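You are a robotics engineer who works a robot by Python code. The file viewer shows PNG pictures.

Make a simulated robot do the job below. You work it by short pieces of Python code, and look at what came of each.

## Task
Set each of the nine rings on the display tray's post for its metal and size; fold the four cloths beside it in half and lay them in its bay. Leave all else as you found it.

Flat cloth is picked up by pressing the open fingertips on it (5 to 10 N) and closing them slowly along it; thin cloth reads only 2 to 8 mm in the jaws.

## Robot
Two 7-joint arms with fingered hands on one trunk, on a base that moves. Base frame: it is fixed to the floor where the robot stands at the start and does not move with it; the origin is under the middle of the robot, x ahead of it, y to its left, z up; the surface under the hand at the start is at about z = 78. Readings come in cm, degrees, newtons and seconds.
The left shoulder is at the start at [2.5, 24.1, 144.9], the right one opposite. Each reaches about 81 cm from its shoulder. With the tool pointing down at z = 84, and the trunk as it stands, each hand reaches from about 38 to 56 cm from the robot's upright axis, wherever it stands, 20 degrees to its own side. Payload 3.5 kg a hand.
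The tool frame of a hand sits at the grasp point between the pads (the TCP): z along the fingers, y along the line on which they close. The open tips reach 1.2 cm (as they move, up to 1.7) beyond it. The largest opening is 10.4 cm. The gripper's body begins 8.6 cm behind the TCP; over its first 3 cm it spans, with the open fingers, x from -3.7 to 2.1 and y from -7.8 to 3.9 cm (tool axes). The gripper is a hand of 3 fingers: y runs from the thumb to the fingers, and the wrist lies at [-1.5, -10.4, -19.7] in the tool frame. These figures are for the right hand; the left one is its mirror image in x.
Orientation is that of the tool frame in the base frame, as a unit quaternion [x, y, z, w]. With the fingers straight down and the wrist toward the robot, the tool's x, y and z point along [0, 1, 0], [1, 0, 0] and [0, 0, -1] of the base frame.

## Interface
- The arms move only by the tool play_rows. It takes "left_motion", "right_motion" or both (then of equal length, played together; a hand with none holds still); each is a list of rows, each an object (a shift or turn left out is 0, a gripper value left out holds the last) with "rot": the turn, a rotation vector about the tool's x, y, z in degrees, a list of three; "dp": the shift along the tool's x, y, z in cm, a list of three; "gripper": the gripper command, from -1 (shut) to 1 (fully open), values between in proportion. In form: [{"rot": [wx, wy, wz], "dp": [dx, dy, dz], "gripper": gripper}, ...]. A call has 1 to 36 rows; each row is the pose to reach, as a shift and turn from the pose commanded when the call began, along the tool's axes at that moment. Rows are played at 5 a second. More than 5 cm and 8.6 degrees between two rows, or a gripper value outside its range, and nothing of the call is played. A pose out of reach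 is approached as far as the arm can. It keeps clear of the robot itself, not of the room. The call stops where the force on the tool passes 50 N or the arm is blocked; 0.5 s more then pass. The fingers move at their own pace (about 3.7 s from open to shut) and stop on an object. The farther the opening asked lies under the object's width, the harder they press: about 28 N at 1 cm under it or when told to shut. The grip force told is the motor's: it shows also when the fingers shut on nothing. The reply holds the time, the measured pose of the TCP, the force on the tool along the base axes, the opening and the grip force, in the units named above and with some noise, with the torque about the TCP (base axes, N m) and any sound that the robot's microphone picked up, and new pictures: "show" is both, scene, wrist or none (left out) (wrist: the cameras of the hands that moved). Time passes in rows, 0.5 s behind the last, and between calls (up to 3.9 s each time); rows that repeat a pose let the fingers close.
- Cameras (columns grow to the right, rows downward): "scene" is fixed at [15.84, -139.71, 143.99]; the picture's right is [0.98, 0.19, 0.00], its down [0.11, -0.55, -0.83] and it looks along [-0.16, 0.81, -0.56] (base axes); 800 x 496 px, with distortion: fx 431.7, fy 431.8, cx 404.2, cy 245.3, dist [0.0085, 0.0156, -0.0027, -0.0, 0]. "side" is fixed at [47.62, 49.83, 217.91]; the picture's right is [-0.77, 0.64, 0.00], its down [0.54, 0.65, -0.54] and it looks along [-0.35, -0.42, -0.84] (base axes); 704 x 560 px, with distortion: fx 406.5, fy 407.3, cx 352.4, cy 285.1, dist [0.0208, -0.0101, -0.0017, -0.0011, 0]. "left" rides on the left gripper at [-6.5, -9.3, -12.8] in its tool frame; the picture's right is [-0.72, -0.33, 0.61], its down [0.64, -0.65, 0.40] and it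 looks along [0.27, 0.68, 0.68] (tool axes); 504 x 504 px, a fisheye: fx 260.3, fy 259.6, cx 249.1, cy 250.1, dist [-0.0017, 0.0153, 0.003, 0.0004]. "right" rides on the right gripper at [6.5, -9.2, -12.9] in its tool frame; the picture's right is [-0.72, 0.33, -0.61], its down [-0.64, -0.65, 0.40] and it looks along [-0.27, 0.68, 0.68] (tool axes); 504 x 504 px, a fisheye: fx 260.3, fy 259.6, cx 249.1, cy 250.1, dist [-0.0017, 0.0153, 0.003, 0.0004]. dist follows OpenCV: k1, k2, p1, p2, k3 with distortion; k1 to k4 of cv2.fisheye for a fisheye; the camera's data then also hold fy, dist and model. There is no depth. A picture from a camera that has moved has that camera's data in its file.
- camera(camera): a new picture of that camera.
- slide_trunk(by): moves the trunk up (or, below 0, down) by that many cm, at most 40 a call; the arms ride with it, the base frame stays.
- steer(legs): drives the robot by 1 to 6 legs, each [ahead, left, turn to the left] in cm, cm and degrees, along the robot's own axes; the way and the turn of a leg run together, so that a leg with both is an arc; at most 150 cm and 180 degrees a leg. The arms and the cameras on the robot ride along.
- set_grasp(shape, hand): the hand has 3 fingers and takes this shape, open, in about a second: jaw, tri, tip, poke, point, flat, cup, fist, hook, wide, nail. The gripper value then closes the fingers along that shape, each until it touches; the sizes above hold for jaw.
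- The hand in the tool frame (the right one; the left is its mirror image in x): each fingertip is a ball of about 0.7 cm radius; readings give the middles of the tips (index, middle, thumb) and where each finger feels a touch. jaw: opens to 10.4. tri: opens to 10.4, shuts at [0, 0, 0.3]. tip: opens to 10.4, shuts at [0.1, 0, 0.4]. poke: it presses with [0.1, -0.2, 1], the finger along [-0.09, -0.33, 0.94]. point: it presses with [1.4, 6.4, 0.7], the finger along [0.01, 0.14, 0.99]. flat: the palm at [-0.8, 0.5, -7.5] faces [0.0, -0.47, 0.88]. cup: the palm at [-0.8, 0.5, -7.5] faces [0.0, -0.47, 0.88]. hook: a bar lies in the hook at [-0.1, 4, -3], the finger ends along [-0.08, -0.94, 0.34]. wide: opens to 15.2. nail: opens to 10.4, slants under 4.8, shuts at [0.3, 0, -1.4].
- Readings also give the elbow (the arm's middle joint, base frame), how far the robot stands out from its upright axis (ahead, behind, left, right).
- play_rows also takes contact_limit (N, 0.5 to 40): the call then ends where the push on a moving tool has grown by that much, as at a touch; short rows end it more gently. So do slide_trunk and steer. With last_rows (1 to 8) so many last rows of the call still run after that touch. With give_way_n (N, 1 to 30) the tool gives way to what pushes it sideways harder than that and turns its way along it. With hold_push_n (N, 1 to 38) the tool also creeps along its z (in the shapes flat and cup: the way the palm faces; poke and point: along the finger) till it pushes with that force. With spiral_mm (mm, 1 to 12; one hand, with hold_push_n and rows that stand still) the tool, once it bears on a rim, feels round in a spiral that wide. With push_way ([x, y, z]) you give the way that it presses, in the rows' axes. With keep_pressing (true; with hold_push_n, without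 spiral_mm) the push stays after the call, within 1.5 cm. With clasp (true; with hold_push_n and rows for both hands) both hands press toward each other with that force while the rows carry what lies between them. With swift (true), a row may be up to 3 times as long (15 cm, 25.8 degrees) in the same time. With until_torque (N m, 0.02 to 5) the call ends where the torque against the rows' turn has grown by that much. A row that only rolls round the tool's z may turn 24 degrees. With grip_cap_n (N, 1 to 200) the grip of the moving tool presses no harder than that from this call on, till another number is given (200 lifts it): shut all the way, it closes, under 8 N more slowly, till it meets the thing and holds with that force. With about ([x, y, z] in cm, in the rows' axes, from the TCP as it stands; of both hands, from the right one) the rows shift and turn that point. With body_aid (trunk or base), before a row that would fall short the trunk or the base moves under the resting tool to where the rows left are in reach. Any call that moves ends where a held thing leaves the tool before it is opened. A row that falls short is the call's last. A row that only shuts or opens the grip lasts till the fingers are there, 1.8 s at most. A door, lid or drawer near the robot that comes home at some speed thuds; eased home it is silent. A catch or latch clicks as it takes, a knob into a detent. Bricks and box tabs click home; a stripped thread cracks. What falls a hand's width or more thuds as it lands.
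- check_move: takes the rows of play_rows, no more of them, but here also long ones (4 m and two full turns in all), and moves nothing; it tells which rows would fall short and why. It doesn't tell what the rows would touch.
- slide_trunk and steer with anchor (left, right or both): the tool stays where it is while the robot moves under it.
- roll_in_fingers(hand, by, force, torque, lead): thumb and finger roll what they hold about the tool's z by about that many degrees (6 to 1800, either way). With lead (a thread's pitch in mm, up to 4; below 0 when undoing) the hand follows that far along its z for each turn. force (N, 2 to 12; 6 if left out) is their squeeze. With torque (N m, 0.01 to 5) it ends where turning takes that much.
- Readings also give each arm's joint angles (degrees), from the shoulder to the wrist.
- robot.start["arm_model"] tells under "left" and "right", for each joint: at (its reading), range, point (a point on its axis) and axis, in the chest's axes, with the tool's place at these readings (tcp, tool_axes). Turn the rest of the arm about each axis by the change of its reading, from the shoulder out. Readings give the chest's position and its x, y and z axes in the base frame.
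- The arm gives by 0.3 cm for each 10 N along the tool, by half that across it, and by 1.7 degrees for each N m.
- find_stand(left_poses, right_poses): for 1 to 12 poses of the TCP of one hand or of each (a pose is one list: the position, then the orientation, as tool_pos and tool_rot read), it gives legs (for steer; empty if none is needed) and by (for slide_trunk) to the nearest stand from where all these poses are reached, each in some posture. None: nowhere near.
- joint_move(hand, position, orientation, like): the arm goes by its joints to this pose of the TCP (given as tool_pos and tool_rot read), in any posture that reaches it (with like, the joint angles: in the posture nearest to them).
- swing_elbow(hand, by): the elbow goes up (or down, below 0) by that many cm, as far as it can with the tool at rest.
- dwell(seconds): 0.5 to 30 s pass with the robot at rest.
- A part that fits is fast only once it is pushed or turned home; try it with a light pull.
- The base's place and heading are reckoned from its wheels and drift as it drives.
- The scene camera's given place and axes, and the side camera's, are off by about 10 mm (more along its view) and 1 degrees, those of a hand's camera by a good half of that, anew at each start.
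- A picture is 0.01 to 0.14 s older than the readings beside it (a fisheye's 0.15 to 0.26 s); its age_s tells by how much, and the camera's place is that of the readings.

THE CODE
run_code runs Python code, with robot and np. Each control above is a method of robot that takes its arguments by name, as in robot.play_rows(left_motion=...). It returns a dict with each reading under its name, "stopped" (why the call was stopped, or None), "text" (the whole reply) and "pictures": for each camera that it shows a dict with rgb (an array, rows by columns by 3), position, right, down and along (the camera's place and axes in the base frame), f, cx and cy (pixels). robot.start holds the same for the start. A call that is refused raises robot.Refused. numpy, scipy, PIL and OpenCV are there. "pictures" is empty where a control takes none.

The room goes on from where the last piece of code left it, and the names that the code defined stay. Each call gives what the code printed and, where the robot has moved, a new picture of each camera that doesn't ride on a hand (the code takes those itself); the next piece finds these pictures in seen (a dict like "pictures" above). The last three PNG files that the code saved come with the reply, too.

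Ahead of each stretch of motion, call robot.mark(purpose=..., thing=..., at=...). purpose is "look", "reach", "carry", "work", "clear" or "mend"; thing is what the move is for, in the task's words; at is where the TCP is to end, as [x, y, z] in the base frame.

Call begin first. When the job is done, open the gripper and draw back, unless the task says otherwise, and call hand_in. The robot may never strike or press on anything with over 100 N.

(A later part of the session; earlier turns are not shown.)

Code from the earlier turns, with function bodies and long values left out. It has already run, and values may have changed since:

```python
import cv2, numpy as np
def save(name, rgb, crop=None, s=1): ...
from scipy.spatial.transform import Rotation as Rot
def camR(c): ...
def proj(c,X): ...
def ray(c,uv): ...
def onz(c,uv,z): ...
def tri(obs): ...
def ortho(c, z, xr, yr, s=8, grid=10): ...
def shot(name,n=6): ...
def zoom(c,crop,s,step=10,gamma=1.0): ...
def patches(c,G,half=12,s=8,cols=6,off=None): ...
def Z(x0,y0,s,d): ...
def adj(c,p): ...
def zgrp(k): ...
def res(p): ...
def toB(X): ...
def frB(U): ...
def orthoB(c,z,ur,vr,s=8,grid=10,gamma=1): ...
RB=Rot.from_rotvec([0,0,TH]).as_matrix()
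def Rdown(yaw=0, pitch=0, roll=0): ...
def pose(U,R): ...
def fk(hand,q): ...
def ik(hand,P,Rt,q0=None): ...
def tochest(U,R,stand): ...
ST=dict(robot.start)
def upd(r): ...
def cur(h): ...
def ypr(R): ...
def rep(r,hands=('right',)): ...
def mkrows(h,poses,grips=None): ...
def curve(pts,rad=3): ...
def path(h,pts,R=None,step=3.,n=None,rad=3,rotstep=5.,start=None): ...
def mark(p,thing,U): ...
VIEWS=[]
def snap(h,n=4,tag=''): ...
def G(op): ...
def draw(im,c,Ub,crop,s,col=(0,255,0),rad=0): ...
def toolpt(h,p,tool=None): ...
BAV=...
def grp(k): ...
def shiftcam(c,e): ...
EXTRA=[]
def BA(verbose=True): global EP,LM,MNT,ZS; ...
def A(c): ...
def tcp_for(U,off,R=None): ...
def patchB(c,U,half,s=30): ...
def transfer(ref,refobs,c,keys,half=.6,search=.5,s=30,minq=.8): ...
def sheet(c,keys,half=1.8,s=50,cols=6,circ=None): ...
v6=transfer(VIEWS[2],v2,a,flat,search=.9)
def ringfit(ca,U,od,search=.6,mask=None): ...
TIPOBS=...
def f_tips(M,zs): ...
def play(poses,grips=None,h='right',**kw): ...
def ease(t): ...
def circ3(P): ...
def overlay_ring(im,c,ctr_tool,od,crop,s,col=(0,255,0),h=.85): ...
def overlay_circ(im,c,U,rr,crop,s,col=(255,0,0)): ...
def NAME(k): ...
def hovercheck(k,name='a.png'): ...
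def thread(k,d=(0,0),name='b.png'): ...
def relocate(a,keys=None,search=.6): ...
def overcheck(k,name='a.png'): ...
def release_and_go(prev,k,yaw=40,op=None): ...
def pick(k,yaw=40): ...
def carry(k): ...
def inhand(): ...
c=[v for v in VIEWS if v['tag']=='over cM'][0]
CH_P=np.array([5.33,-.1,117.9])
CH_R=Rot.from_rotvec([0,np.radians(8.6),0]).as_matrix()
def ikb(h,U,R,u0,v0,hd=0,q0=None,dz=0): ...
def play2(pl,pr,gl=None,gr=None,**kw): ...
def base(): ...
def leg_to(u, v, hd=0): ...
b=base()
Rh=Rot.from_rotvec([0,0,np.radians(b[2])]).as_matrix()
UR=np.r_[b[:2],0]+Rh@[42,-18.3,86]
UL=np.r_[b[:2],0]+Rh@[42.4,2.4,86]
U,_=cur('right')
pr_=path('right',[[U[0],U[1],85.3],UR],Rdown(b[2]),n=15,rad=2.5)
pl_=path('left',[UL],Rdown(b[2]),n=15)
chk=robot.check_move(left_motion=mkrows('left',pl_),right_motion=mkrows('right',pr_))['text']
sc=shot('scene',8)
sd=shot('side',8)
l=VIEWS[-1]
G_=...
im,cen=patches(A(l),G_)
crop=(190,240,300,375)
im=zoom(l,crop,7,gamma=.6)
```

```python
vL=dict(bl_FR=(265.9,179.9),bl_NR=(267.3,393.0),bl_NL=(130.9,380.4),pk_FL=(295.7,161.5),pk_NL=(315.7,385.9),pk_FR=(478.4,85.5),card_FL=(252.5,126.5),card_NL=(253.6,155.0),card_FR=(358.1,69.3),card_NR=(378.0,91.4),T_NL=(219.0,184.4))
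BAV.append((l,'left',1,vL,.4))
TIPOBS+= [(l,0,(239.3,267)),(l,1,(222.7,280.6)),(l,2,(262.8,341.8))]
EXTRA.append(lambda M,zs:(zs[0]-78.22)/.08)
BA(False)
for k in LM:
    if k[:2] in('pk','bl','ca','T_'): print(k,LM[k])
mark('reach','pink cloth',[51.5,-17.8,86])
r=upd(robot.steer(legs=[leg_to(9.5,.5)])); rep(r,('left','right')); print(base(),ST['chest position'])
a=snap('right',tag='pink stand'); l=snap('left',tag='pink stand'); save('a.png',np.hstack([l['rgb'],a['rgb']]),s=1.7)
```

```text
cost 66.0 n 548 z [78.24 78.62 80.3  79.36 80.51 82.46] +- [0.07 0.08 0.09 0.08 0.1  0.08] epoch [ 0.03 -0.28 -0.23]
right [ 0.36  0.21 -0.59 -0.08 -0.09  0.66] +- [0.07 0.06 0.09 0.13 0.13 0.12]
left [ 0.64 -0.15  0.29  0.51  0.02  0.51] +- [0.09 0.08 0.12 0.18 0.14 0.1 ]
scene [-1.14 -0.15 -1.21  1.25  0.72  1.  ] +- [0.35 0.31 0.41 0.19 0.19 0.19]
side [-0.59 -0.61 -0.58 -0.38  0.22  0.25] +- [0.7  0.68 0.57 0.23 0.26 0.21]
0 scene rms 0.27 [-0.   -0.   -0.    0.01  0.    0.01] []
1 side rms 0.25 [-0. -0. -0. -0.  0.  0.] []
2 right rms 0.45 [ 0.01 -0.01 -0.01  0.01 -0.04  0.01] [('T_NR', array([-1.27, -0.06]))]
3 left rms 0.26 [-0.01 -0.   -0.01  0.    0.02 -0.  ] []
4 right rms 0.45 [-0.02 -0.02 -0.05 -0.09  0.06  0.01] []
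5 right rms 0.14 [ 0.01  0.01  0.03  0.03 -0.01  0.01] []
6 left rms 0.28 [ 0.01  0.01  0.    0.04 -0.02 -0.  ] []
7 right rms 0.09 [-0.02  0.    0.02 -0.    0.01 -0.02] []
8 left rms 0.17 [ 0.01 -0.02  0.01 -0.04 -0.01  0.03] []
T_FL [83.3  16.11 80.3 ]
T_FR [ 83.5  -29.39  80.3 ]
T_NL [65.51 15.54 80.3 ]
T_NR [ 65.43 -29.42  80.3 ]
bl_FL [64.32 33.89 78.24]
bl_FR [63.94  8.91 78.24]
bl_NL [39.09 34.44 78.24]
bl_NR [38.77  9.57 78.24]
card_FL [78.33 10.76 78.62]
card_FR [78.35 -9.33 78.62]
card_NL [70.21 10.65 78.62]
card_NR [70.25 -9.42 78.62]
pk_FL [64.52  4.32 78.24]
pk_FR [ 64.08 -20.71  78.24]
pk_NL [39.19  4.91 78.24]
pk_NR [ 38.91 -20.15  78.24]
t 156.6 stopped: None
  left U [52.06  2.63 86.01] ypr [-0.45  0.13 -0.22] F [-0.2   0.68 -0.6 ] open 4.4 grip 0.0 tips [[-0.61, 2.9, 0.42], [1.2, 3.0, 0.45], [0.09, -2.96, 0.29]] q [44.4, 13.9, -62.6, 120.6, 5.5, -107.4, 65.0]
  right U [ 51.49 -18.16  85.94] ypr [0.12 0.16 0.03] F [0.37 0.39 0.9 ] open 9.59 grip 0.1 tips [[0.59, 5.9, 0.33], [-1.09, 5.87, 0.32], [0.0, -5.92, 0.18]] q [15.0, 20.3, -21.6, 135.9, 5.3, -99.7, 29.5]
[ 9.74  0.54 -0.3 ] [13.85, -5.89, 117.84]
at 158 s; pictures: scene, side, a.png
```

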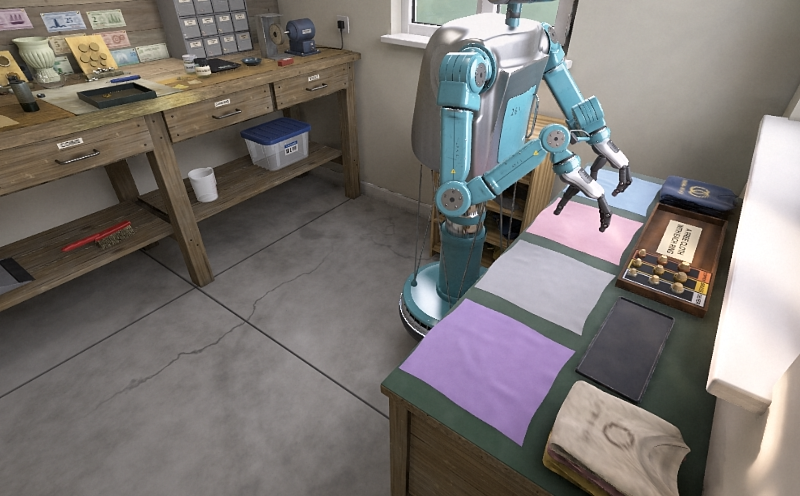

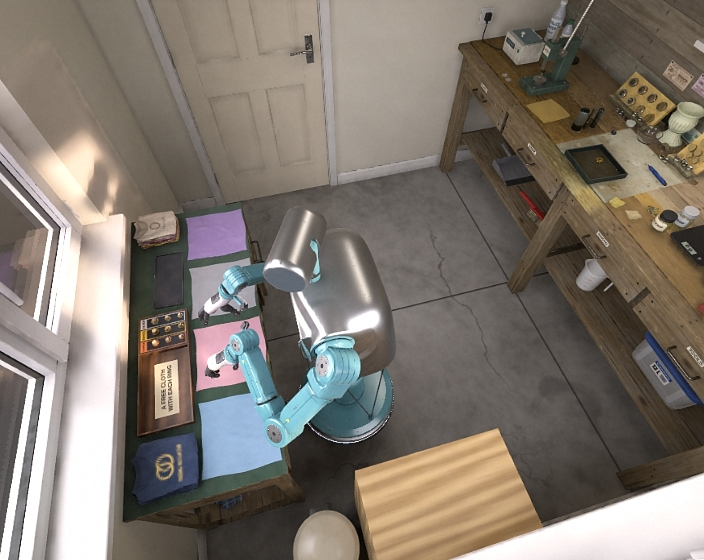

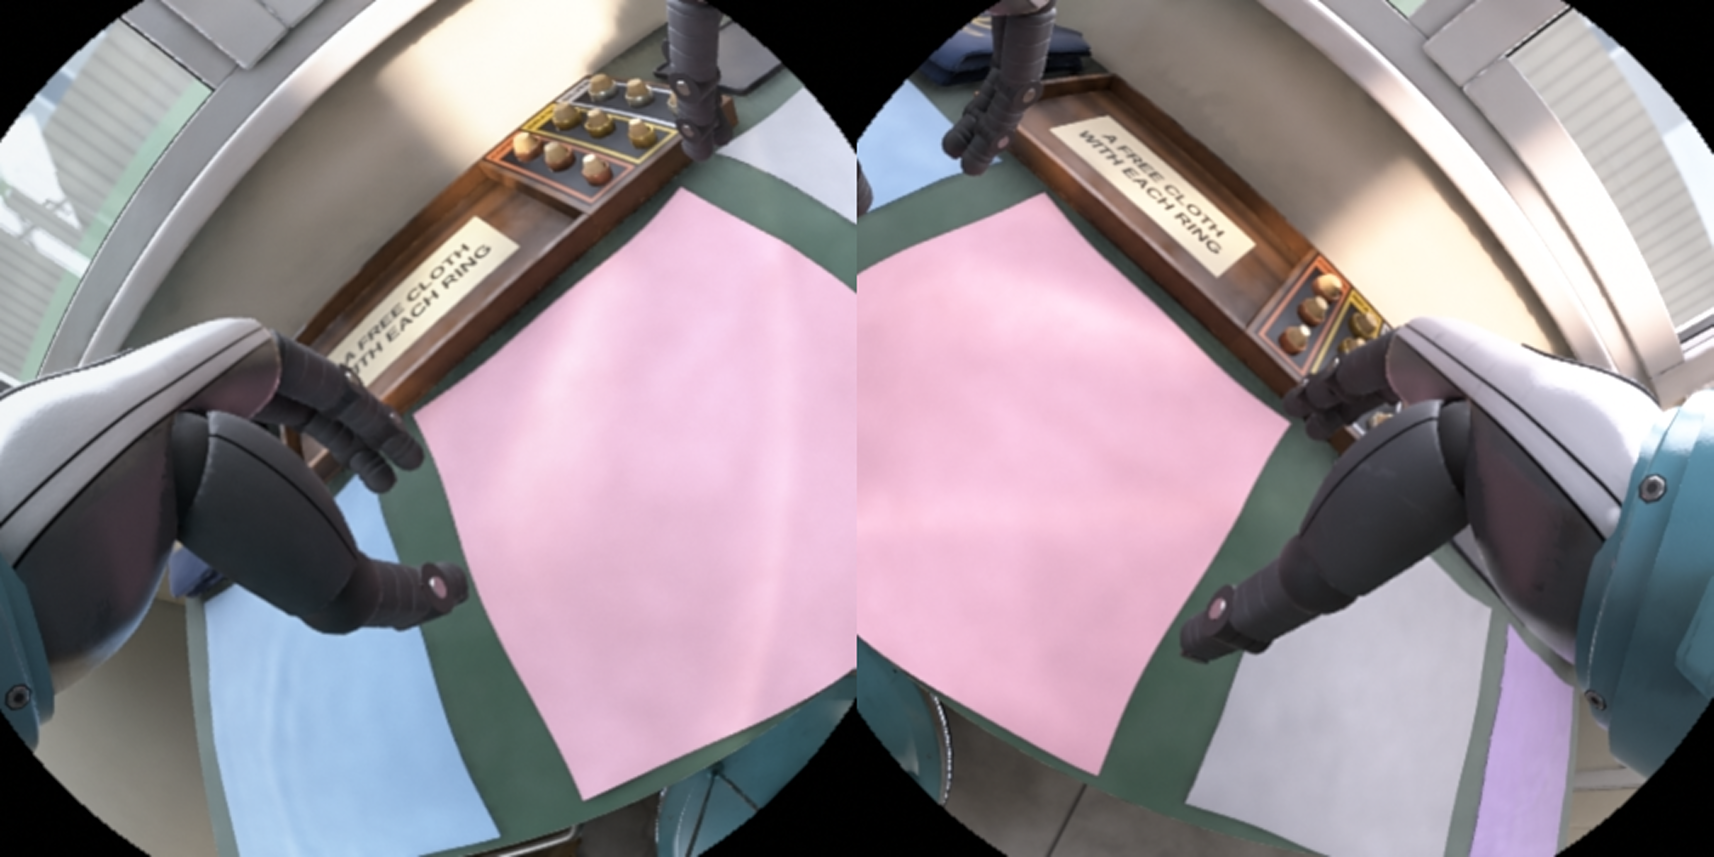

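```python
def both(tag,z=78.24,ur=(35,86),vr=(-26,18),s=15,grid=2,name='a.png'):
    a=snap('right',tag=tag); l=snap('left',tag=tag)
    save(name,np.hstack([orthoB(A(c),z,ur,vr,s,grid=grid) for c in (l,a)])); return l,a
save('a.png',np.hstack([orthoB(A(c),78.24,(35,86),(-26,18),17,grid=2) for c in (l,a)]))
def cornerB(c,uv,z=78.24): return toB(onz(A(c),uv,z)[0])
for c,nm,pts in ((l,'L',dict(FL=(413,413),NL=(585,800),FR=(682,187))),(a,'R',dict(FL=(1044-857,193),FR=(1291-857,423),NR=(1098-857,776)))):
    for k,p in pts.items(): print(nm,k,cornerB(c,(np.array(p)+.5)/1.7-.5),LM['pk_'+k])
ob=transfer(VIEWS[6],v6,a,[k for k in v6 if k[:2] in('f_','ca')],search=1.0); print({k:(cornerB(a,v,LM[k][2])-LM[k])[:2] for k,v in ob.items()})
```

```text
L FL [64.57  4.04 78.24] [64.52  4.32 78.24]
L NL [39.19  4.78 78.24] [39.19  4.91 78.24]
L FR [ 63.8  -20.82  78.24] [ 64.08 -20.71  78.24]
R FL [64.5   4.07 78.24] [64.52  4.32 78.24]
R FR [ 64.09 -20.89  78.24] [ 64.08 -20.71  78.24]
R NR [ 38.81 -20.13  78.24] [ 38.91 -20.15  78.24]
{'card_FR': array([ 0.06, -0.33]), 'card_NR': array([-0.03, -0.3 ]), 'f_bFR': array([-0.27, -0.39]), 'f_cFR': array([-0.27, -0.43]), 'f_cNL': array([-0.  , -0.33]), 'f_sFL': array([-0.24, -0.43])}
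at 158 s; pictures: a.png
```

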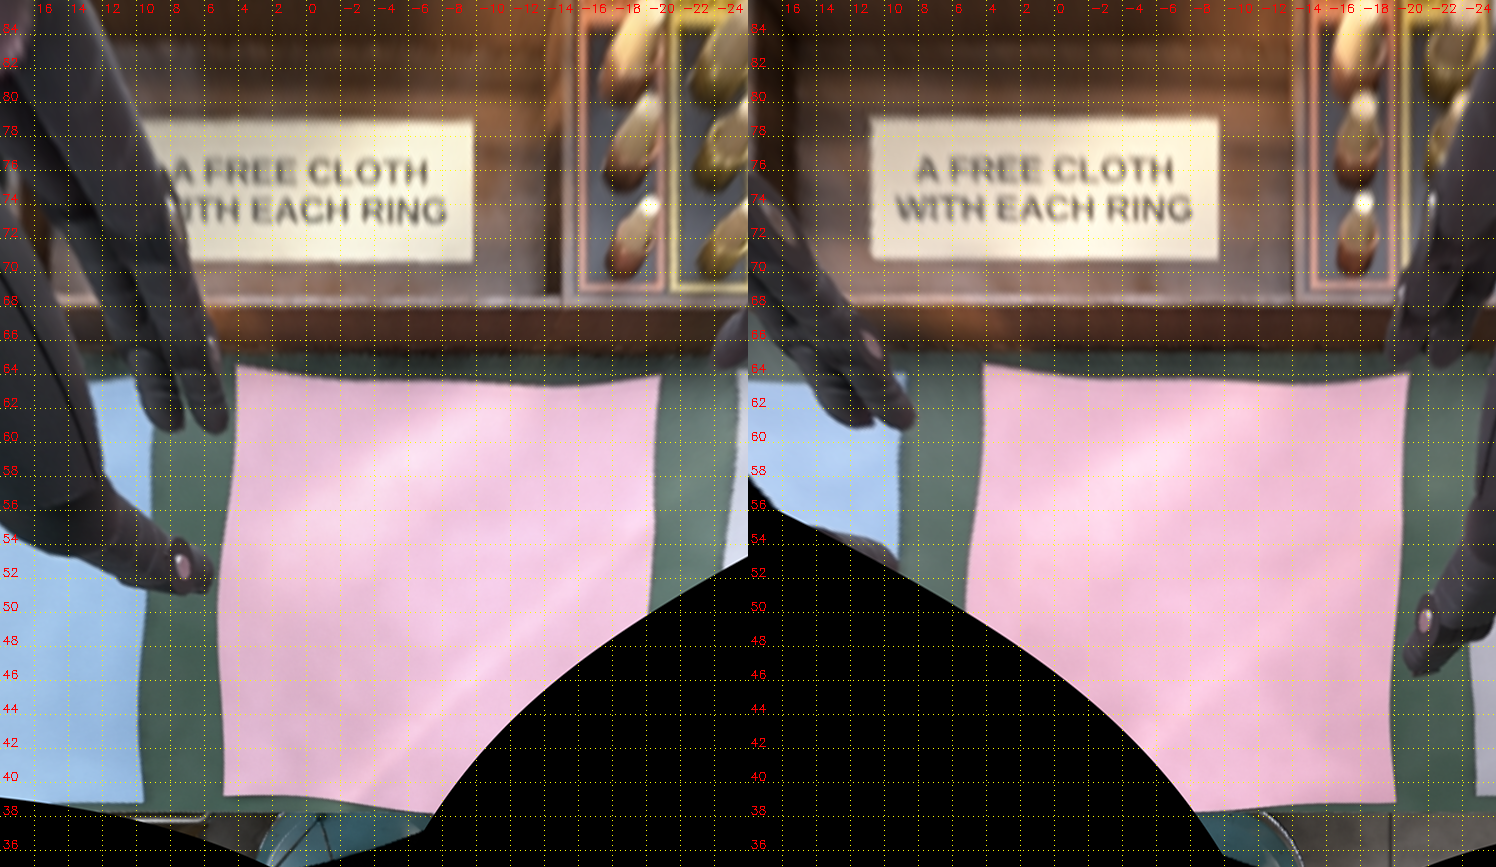

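```python
RD=Rdown(0)
def pinch(name,PL,PR,op=4.5,n=10,push=7,zc=79.65):
    mark('reach',name,[*PR,79.4])
    pl_=path('left',[[*PL,82],[*PL,zc]],RD,n=n,rad=2); pr_=path('right',[[*PR,82],[*PR,zc]],RD,n=n,rad=2)
    r=play2(pl_,pr_,[G(op)]*n,[G(op)]*n,grip_cap_n=200); rep(r,('left','right'))
    return r
def closeon(name,op=4.5,push=7,nclose=9):
    mark('work',name,cur('right')[0])
    gs=[G(op)]*3+[G(x) for x in np.linspace(op,0,nclose+1)[1:]]+[-1]*2
    rows=[dict(gripper=float(g)) for g in gs]
    r=upd(robot.play_rows(left_motion=rows,right_motion=rows,hold_push_n=push)); rep(r,('left','right')); print(r.get('left_touch'),r.get('right_touch'))
    return r
pinch('pink cloth',(51.65,2.7),(51.2,-17.9))
r=closeon('pink cloth')
l,a=both('pinched pink')
save('b.png',np.hstack([l['rgb'],a['rgb']]),s=1.7)
```

```text
t 161.3 stopped: None
  left U [51.63  2.72 79.67] ypr [ 0.12  0.1  -0.06] F [ 0.16  0.62 -0.2 ] open 4.4 grip 0.0 tips [[-0.61, 2.9, 0.42], [1.2, 3.0, 0.45], [0.09, -2.96, 0.29]] q [38.6, 16.0, -66.2, 114.6, -0.2, -97.2, 67.6]
  right U [ 51.24 -17.89  79.68] ypr [0.12 0.16 0.03] F [ 1.02 -0.31  1.3 ] open 4.51 grip 0.0 tips [[0.67, 2.98, 0.47], [-1.16, 2.87, 0.39], [-0.13, -2.94, 0.33]] q [7.5, 21.2, -23.5, 128.9, 0.9, -85.8, 30.9]
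t 163.2 stopped: stopped in row 5 (left hand): the held thing left the tool; the commanded pose is now the measured one
  left U [52.02  2.72 79.23] ypr [ 0.12  0.8  -0.24] F [2.04 0.59 2.4 ] open 3.4 grip 0.2 tips [[-0.64, 2.5, 0.47], [1.11, 2.46, 0.38], [0.05, -2.39, 0.3]] q [38.3, 16.1, -66.4, 113.7, -1.2, -95.8, 67.7]
  right U [ 51.26 -17.91  79.14] ypr [0.12 0.16 0.03] F [0.43 0.74 1.2 ] open 2.35 grip 13.2 tips [[0.64, 1.25, 0.11], [-1.08, 1.68, 0.25], [0.15, -0.62, -0.15]] q [7.1, 21.2, -23.6, 128.1, 0.7, -84.7, 31.0]
None None
at 164 s; pictures: scene, side, a.png, b.png
```

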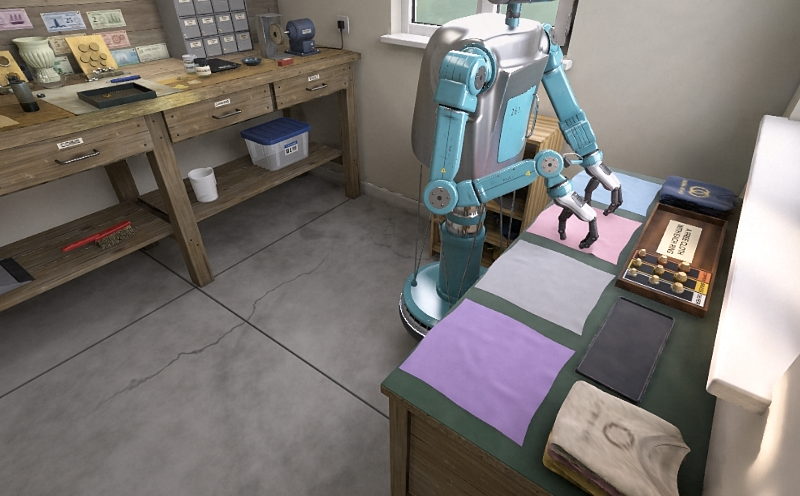

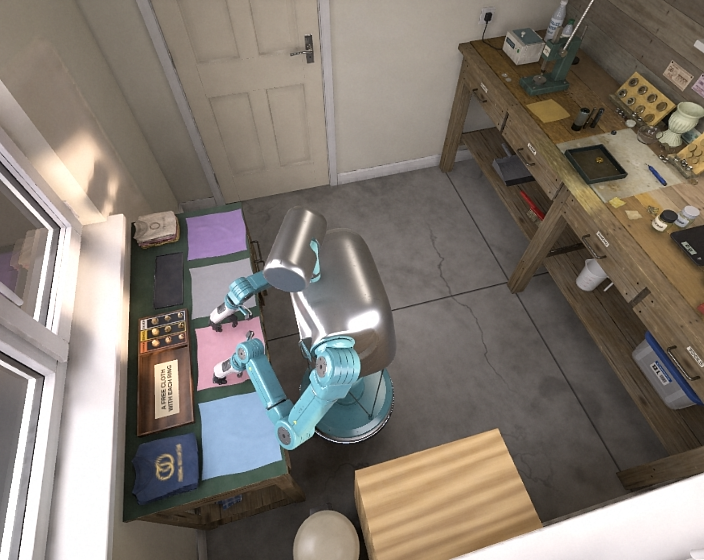

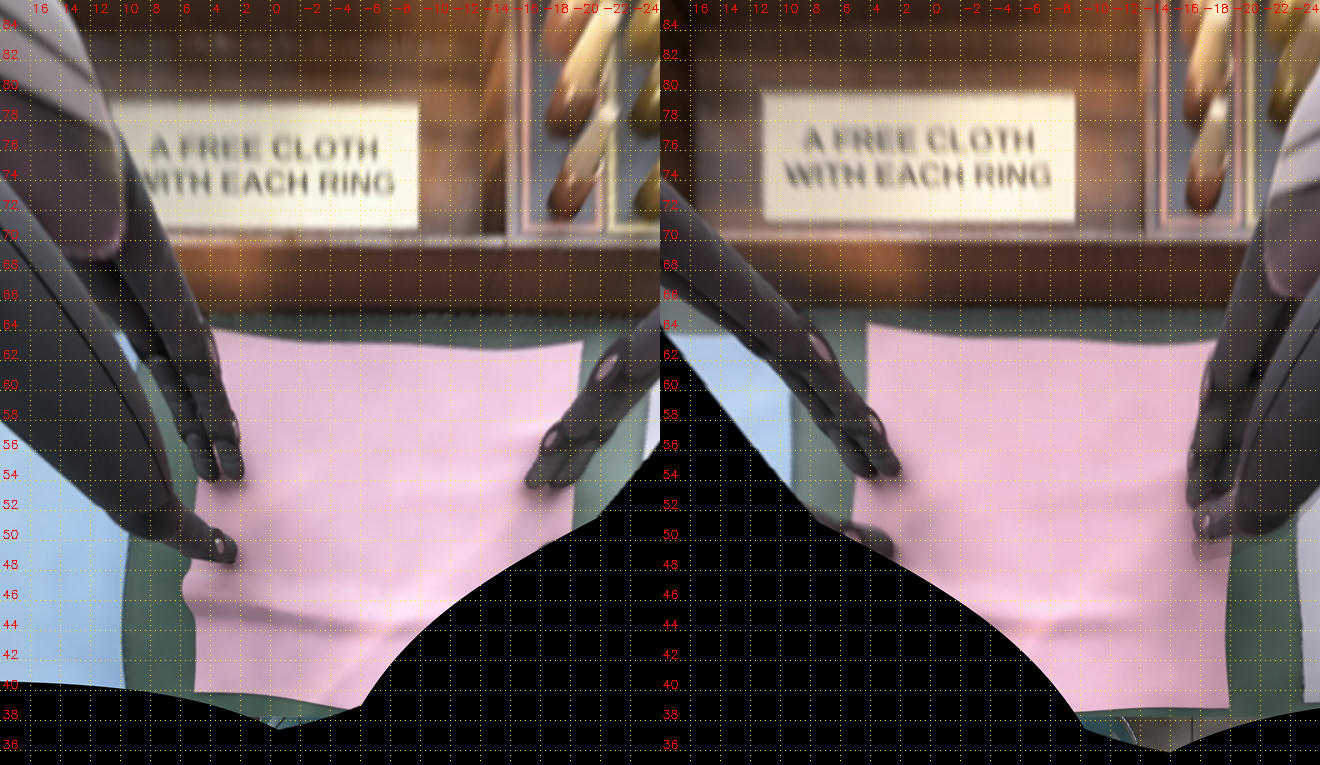

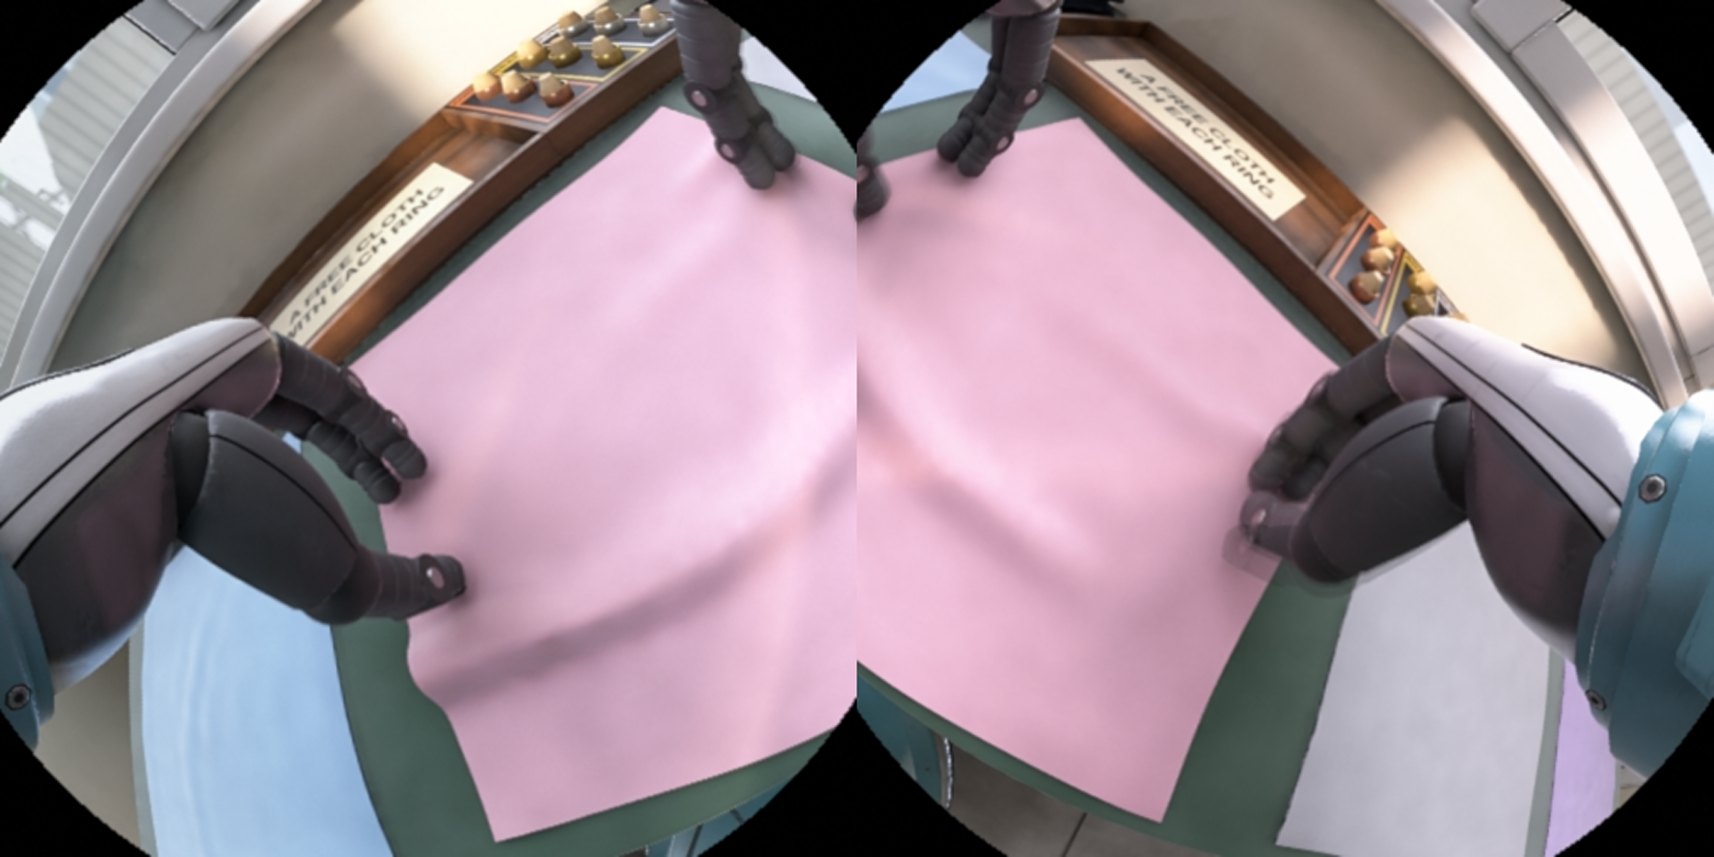

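```python
print(r['text'])
r=upd(robot.dwell(seconds=.5)); rep(r,('left','right')); print(r.get('left_touch'),r.get('right_touch'))
l,a=both('pinched pink 2',ur=(35,68),s=17)
save('b.png',np.hstack([zoom(l,(170,200,350,440),4,gamma=1.2,step=0),zoom(a,(150,200,330,440),4,gamma=1.2,step=0)]))
sc=shot('scene',6); sc['name']='scene'; save('c.png',zoom(sc,(520,180,650,275),8,gamma=1.3))
```

```text
time_s: 163.2
left_tool_pos: [48.56, -18.84, 79.23]
left_tool_rot: [0.839, 0.544, 0.002, 0.007]
left_ft_force: [2.1, -0.3, 2.4]
left_mean force: [0.59, 0.68, 4.27]
left_torque: [-0.06, 0.03, -0.08]
left_opening: 3.4
left_finger_force: 0.2
left_shape: jaw
left_fingertips: [[-0.64, 2.5, 0.47], [1.11, 2.46, 0.38], [0.05, -2.39, 0.3]]
left_joint angles: [38.3, 16.1, -66.4, 113.7, -1.2, -95.8, 67.7]
left_elbow: [42.4, 14.0, 92.3]
right_tool_pos: [39.41, -37.35, 79.14]
right_tool_rot: [0.839, 0.544, 0.001, 0.001]
right_ft_force: [0.7, 0.5, 1.2]
right_mean force: [0.27, -0.37, 3.17]
right_torque: [-0.04, 0.19, -0.05]
right_opening: 2.35
right_finger_force: 13.2
right_shape: jaw
right_fingertips: [[0.64, 1.25, 0.11], [-1.08, 1.68, 0.25], [0.15, -0.62, -0.15]]
right_joint angles: [7.1, 21.2, -23.6, 128.1, 0.7, -84.7, 31.0]
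right_elbow: [3.3, -38.3, 88.9]
left joints allow a turn about the tool's z of: [240.0, -40.0]
right joints allow a turn about the tool's z of: [60.0, -250.0]
trunk travel left (down, up): [-27.2, 48.2]
robot x, y, heading: [9.13, -3.46, -24.5]
stands out: [48.0, 24.0, 36.0, 41.0]
chest position: [13.88, -5.85, 117.83]
chest axes: [[0.8996, -0.41, -0.1506], [0.4148, 0.9099, 0.0], [0.137, -0.0625, 0.9886]]
stopped in row 5 (left hand): the held thing left the tool; the commanded pose is now the measured one
t 164.7 stopped: None
  left U [51.89  2.71 79.23] ypr [ 0.12  0.38 -0.25] F [0.05 1.12 3.5 ] open 3.52 grip 0.0 tips [[-0.64, 2.5, 0.47], [1.11, 2.46, 0.38], [-0.04, -2.58, 0.32]] q [38.3, 16.1, -66.3, 113.7, -0.8, -96.0, 67.6]
  right U [ 51.32 -17.88  79.3 ] ypr [ 0.12  0.25 -0.03] F [1.58 0.38 3.  ] open 3.6 grip 0.1 tips [[0.67, 2.56, 0.41], [-1.08, 2.58, 0.42], [0.0, -2.54, 0.22]] q [7.3, 21.2, -23.6, 128.2, 0.7, -84.9, 30.9]
None None
at 165 s; pictures: scene, side, a.png, b.png, c.png
```

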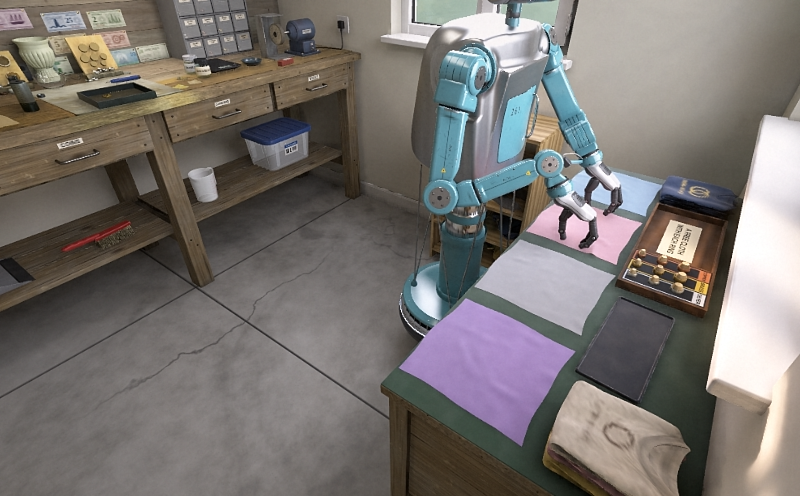

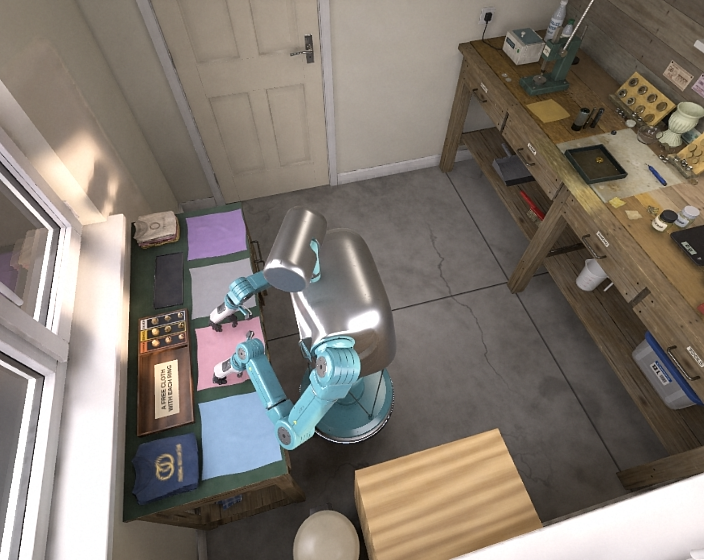

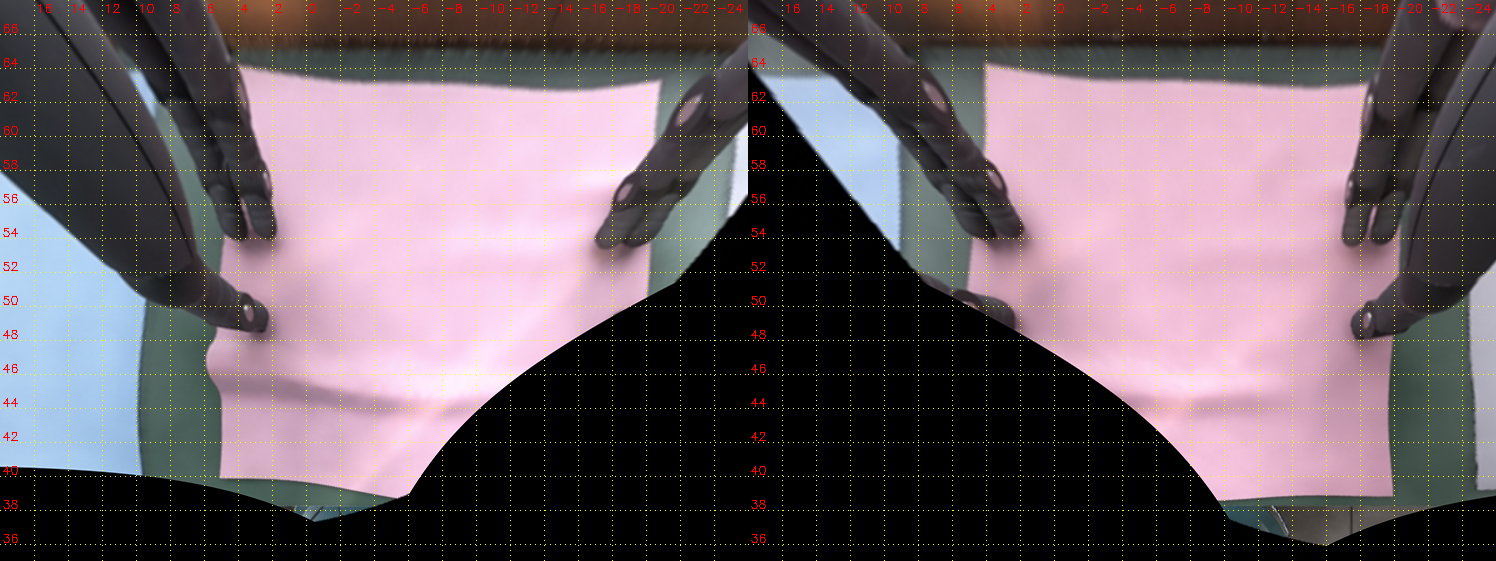

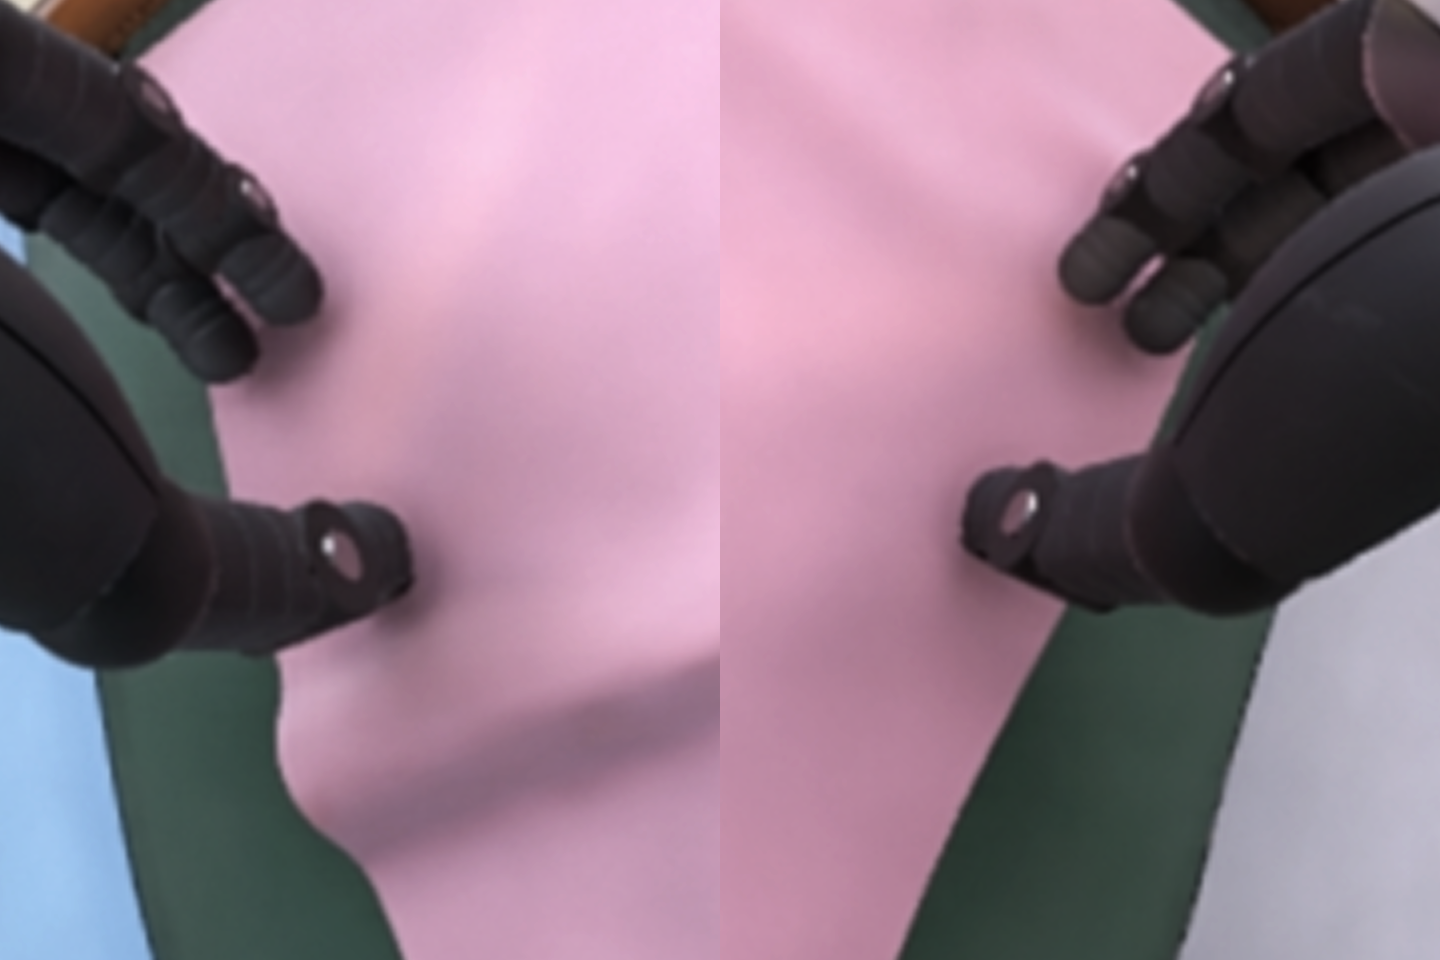

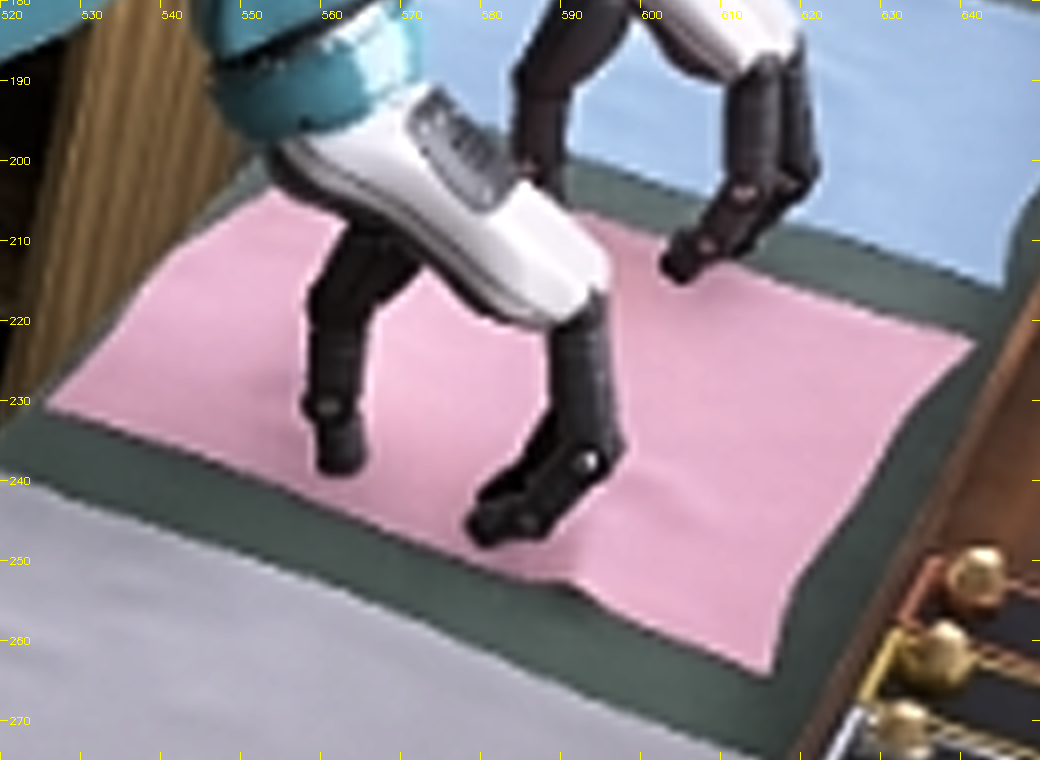

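```python
def closeon(name,push=7,pre=2,post=3):
    mark('work',name,cur('right')[0])
    rows=[dict(dp=[0,0,0])]*pre+[dict(gripper=-1)]*post
    r=upd(robot.play_rows(left_motion=rows,right_motion=rows,hold_push_n=push)); rep(r,('left','right')); print(r.get('left_touch'),r.get('right_touch'),r.get('left_mean force'),r.get('right_mean force'))
    return r
def pinchview(tag,vr=(-26,18)):
    l,a=both(tag,ur=(35,68),vr=vr,s=17)
    save('b.png',np.hstack([zoom(l,(170,200,350,440),4,gamma=1.2,step=0),zoom(a,(150,200,330,440),4,gamma=1.2,step=0)]))
    return l,a
r=closeon('pink cloth')
l,a=pinchview('pinched pink 3')
sc=shot('scene',6); sc['name']='scene'; save('c.png',zoom(sc,(520,180,650,275),8,gamma=1.3))
```

```text
t 168.6 stopped: None
  left U [52.01  2.82 79.1 ] ypr [ 0.21  0.92 -0.05] F [0.95 2.51 8.5 ] open 0.02 grip 28.2 tips [[-0.61, -0.4, 0.18], [1.0, 0.39, 0.11], [0.15, -0.87, 0.03]] q [38.1, 16.2, -66.4, 113.5, -1.5, -95.6, 67.7]
  right U [ 51.25 -17.86  79.  ] ypr [ 0.12  0.51 -0.06] F [0.61 0.6  7.4 ] open 0.22 grip 27.7 tips [[0.53, -0.87, 0.05], [-1.15, 1.22, 0.21], [-0.51, -0.15, -0.06]] q [6.8, 21.2, -23.7, 127.9, 0.3, -84.0, 31.0]
None None [0.83, 0.96, 6.53] [0.23, -0.06, 6.15]
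at 169 s; pictures: scene, side, a.png, b.png, c.png
```

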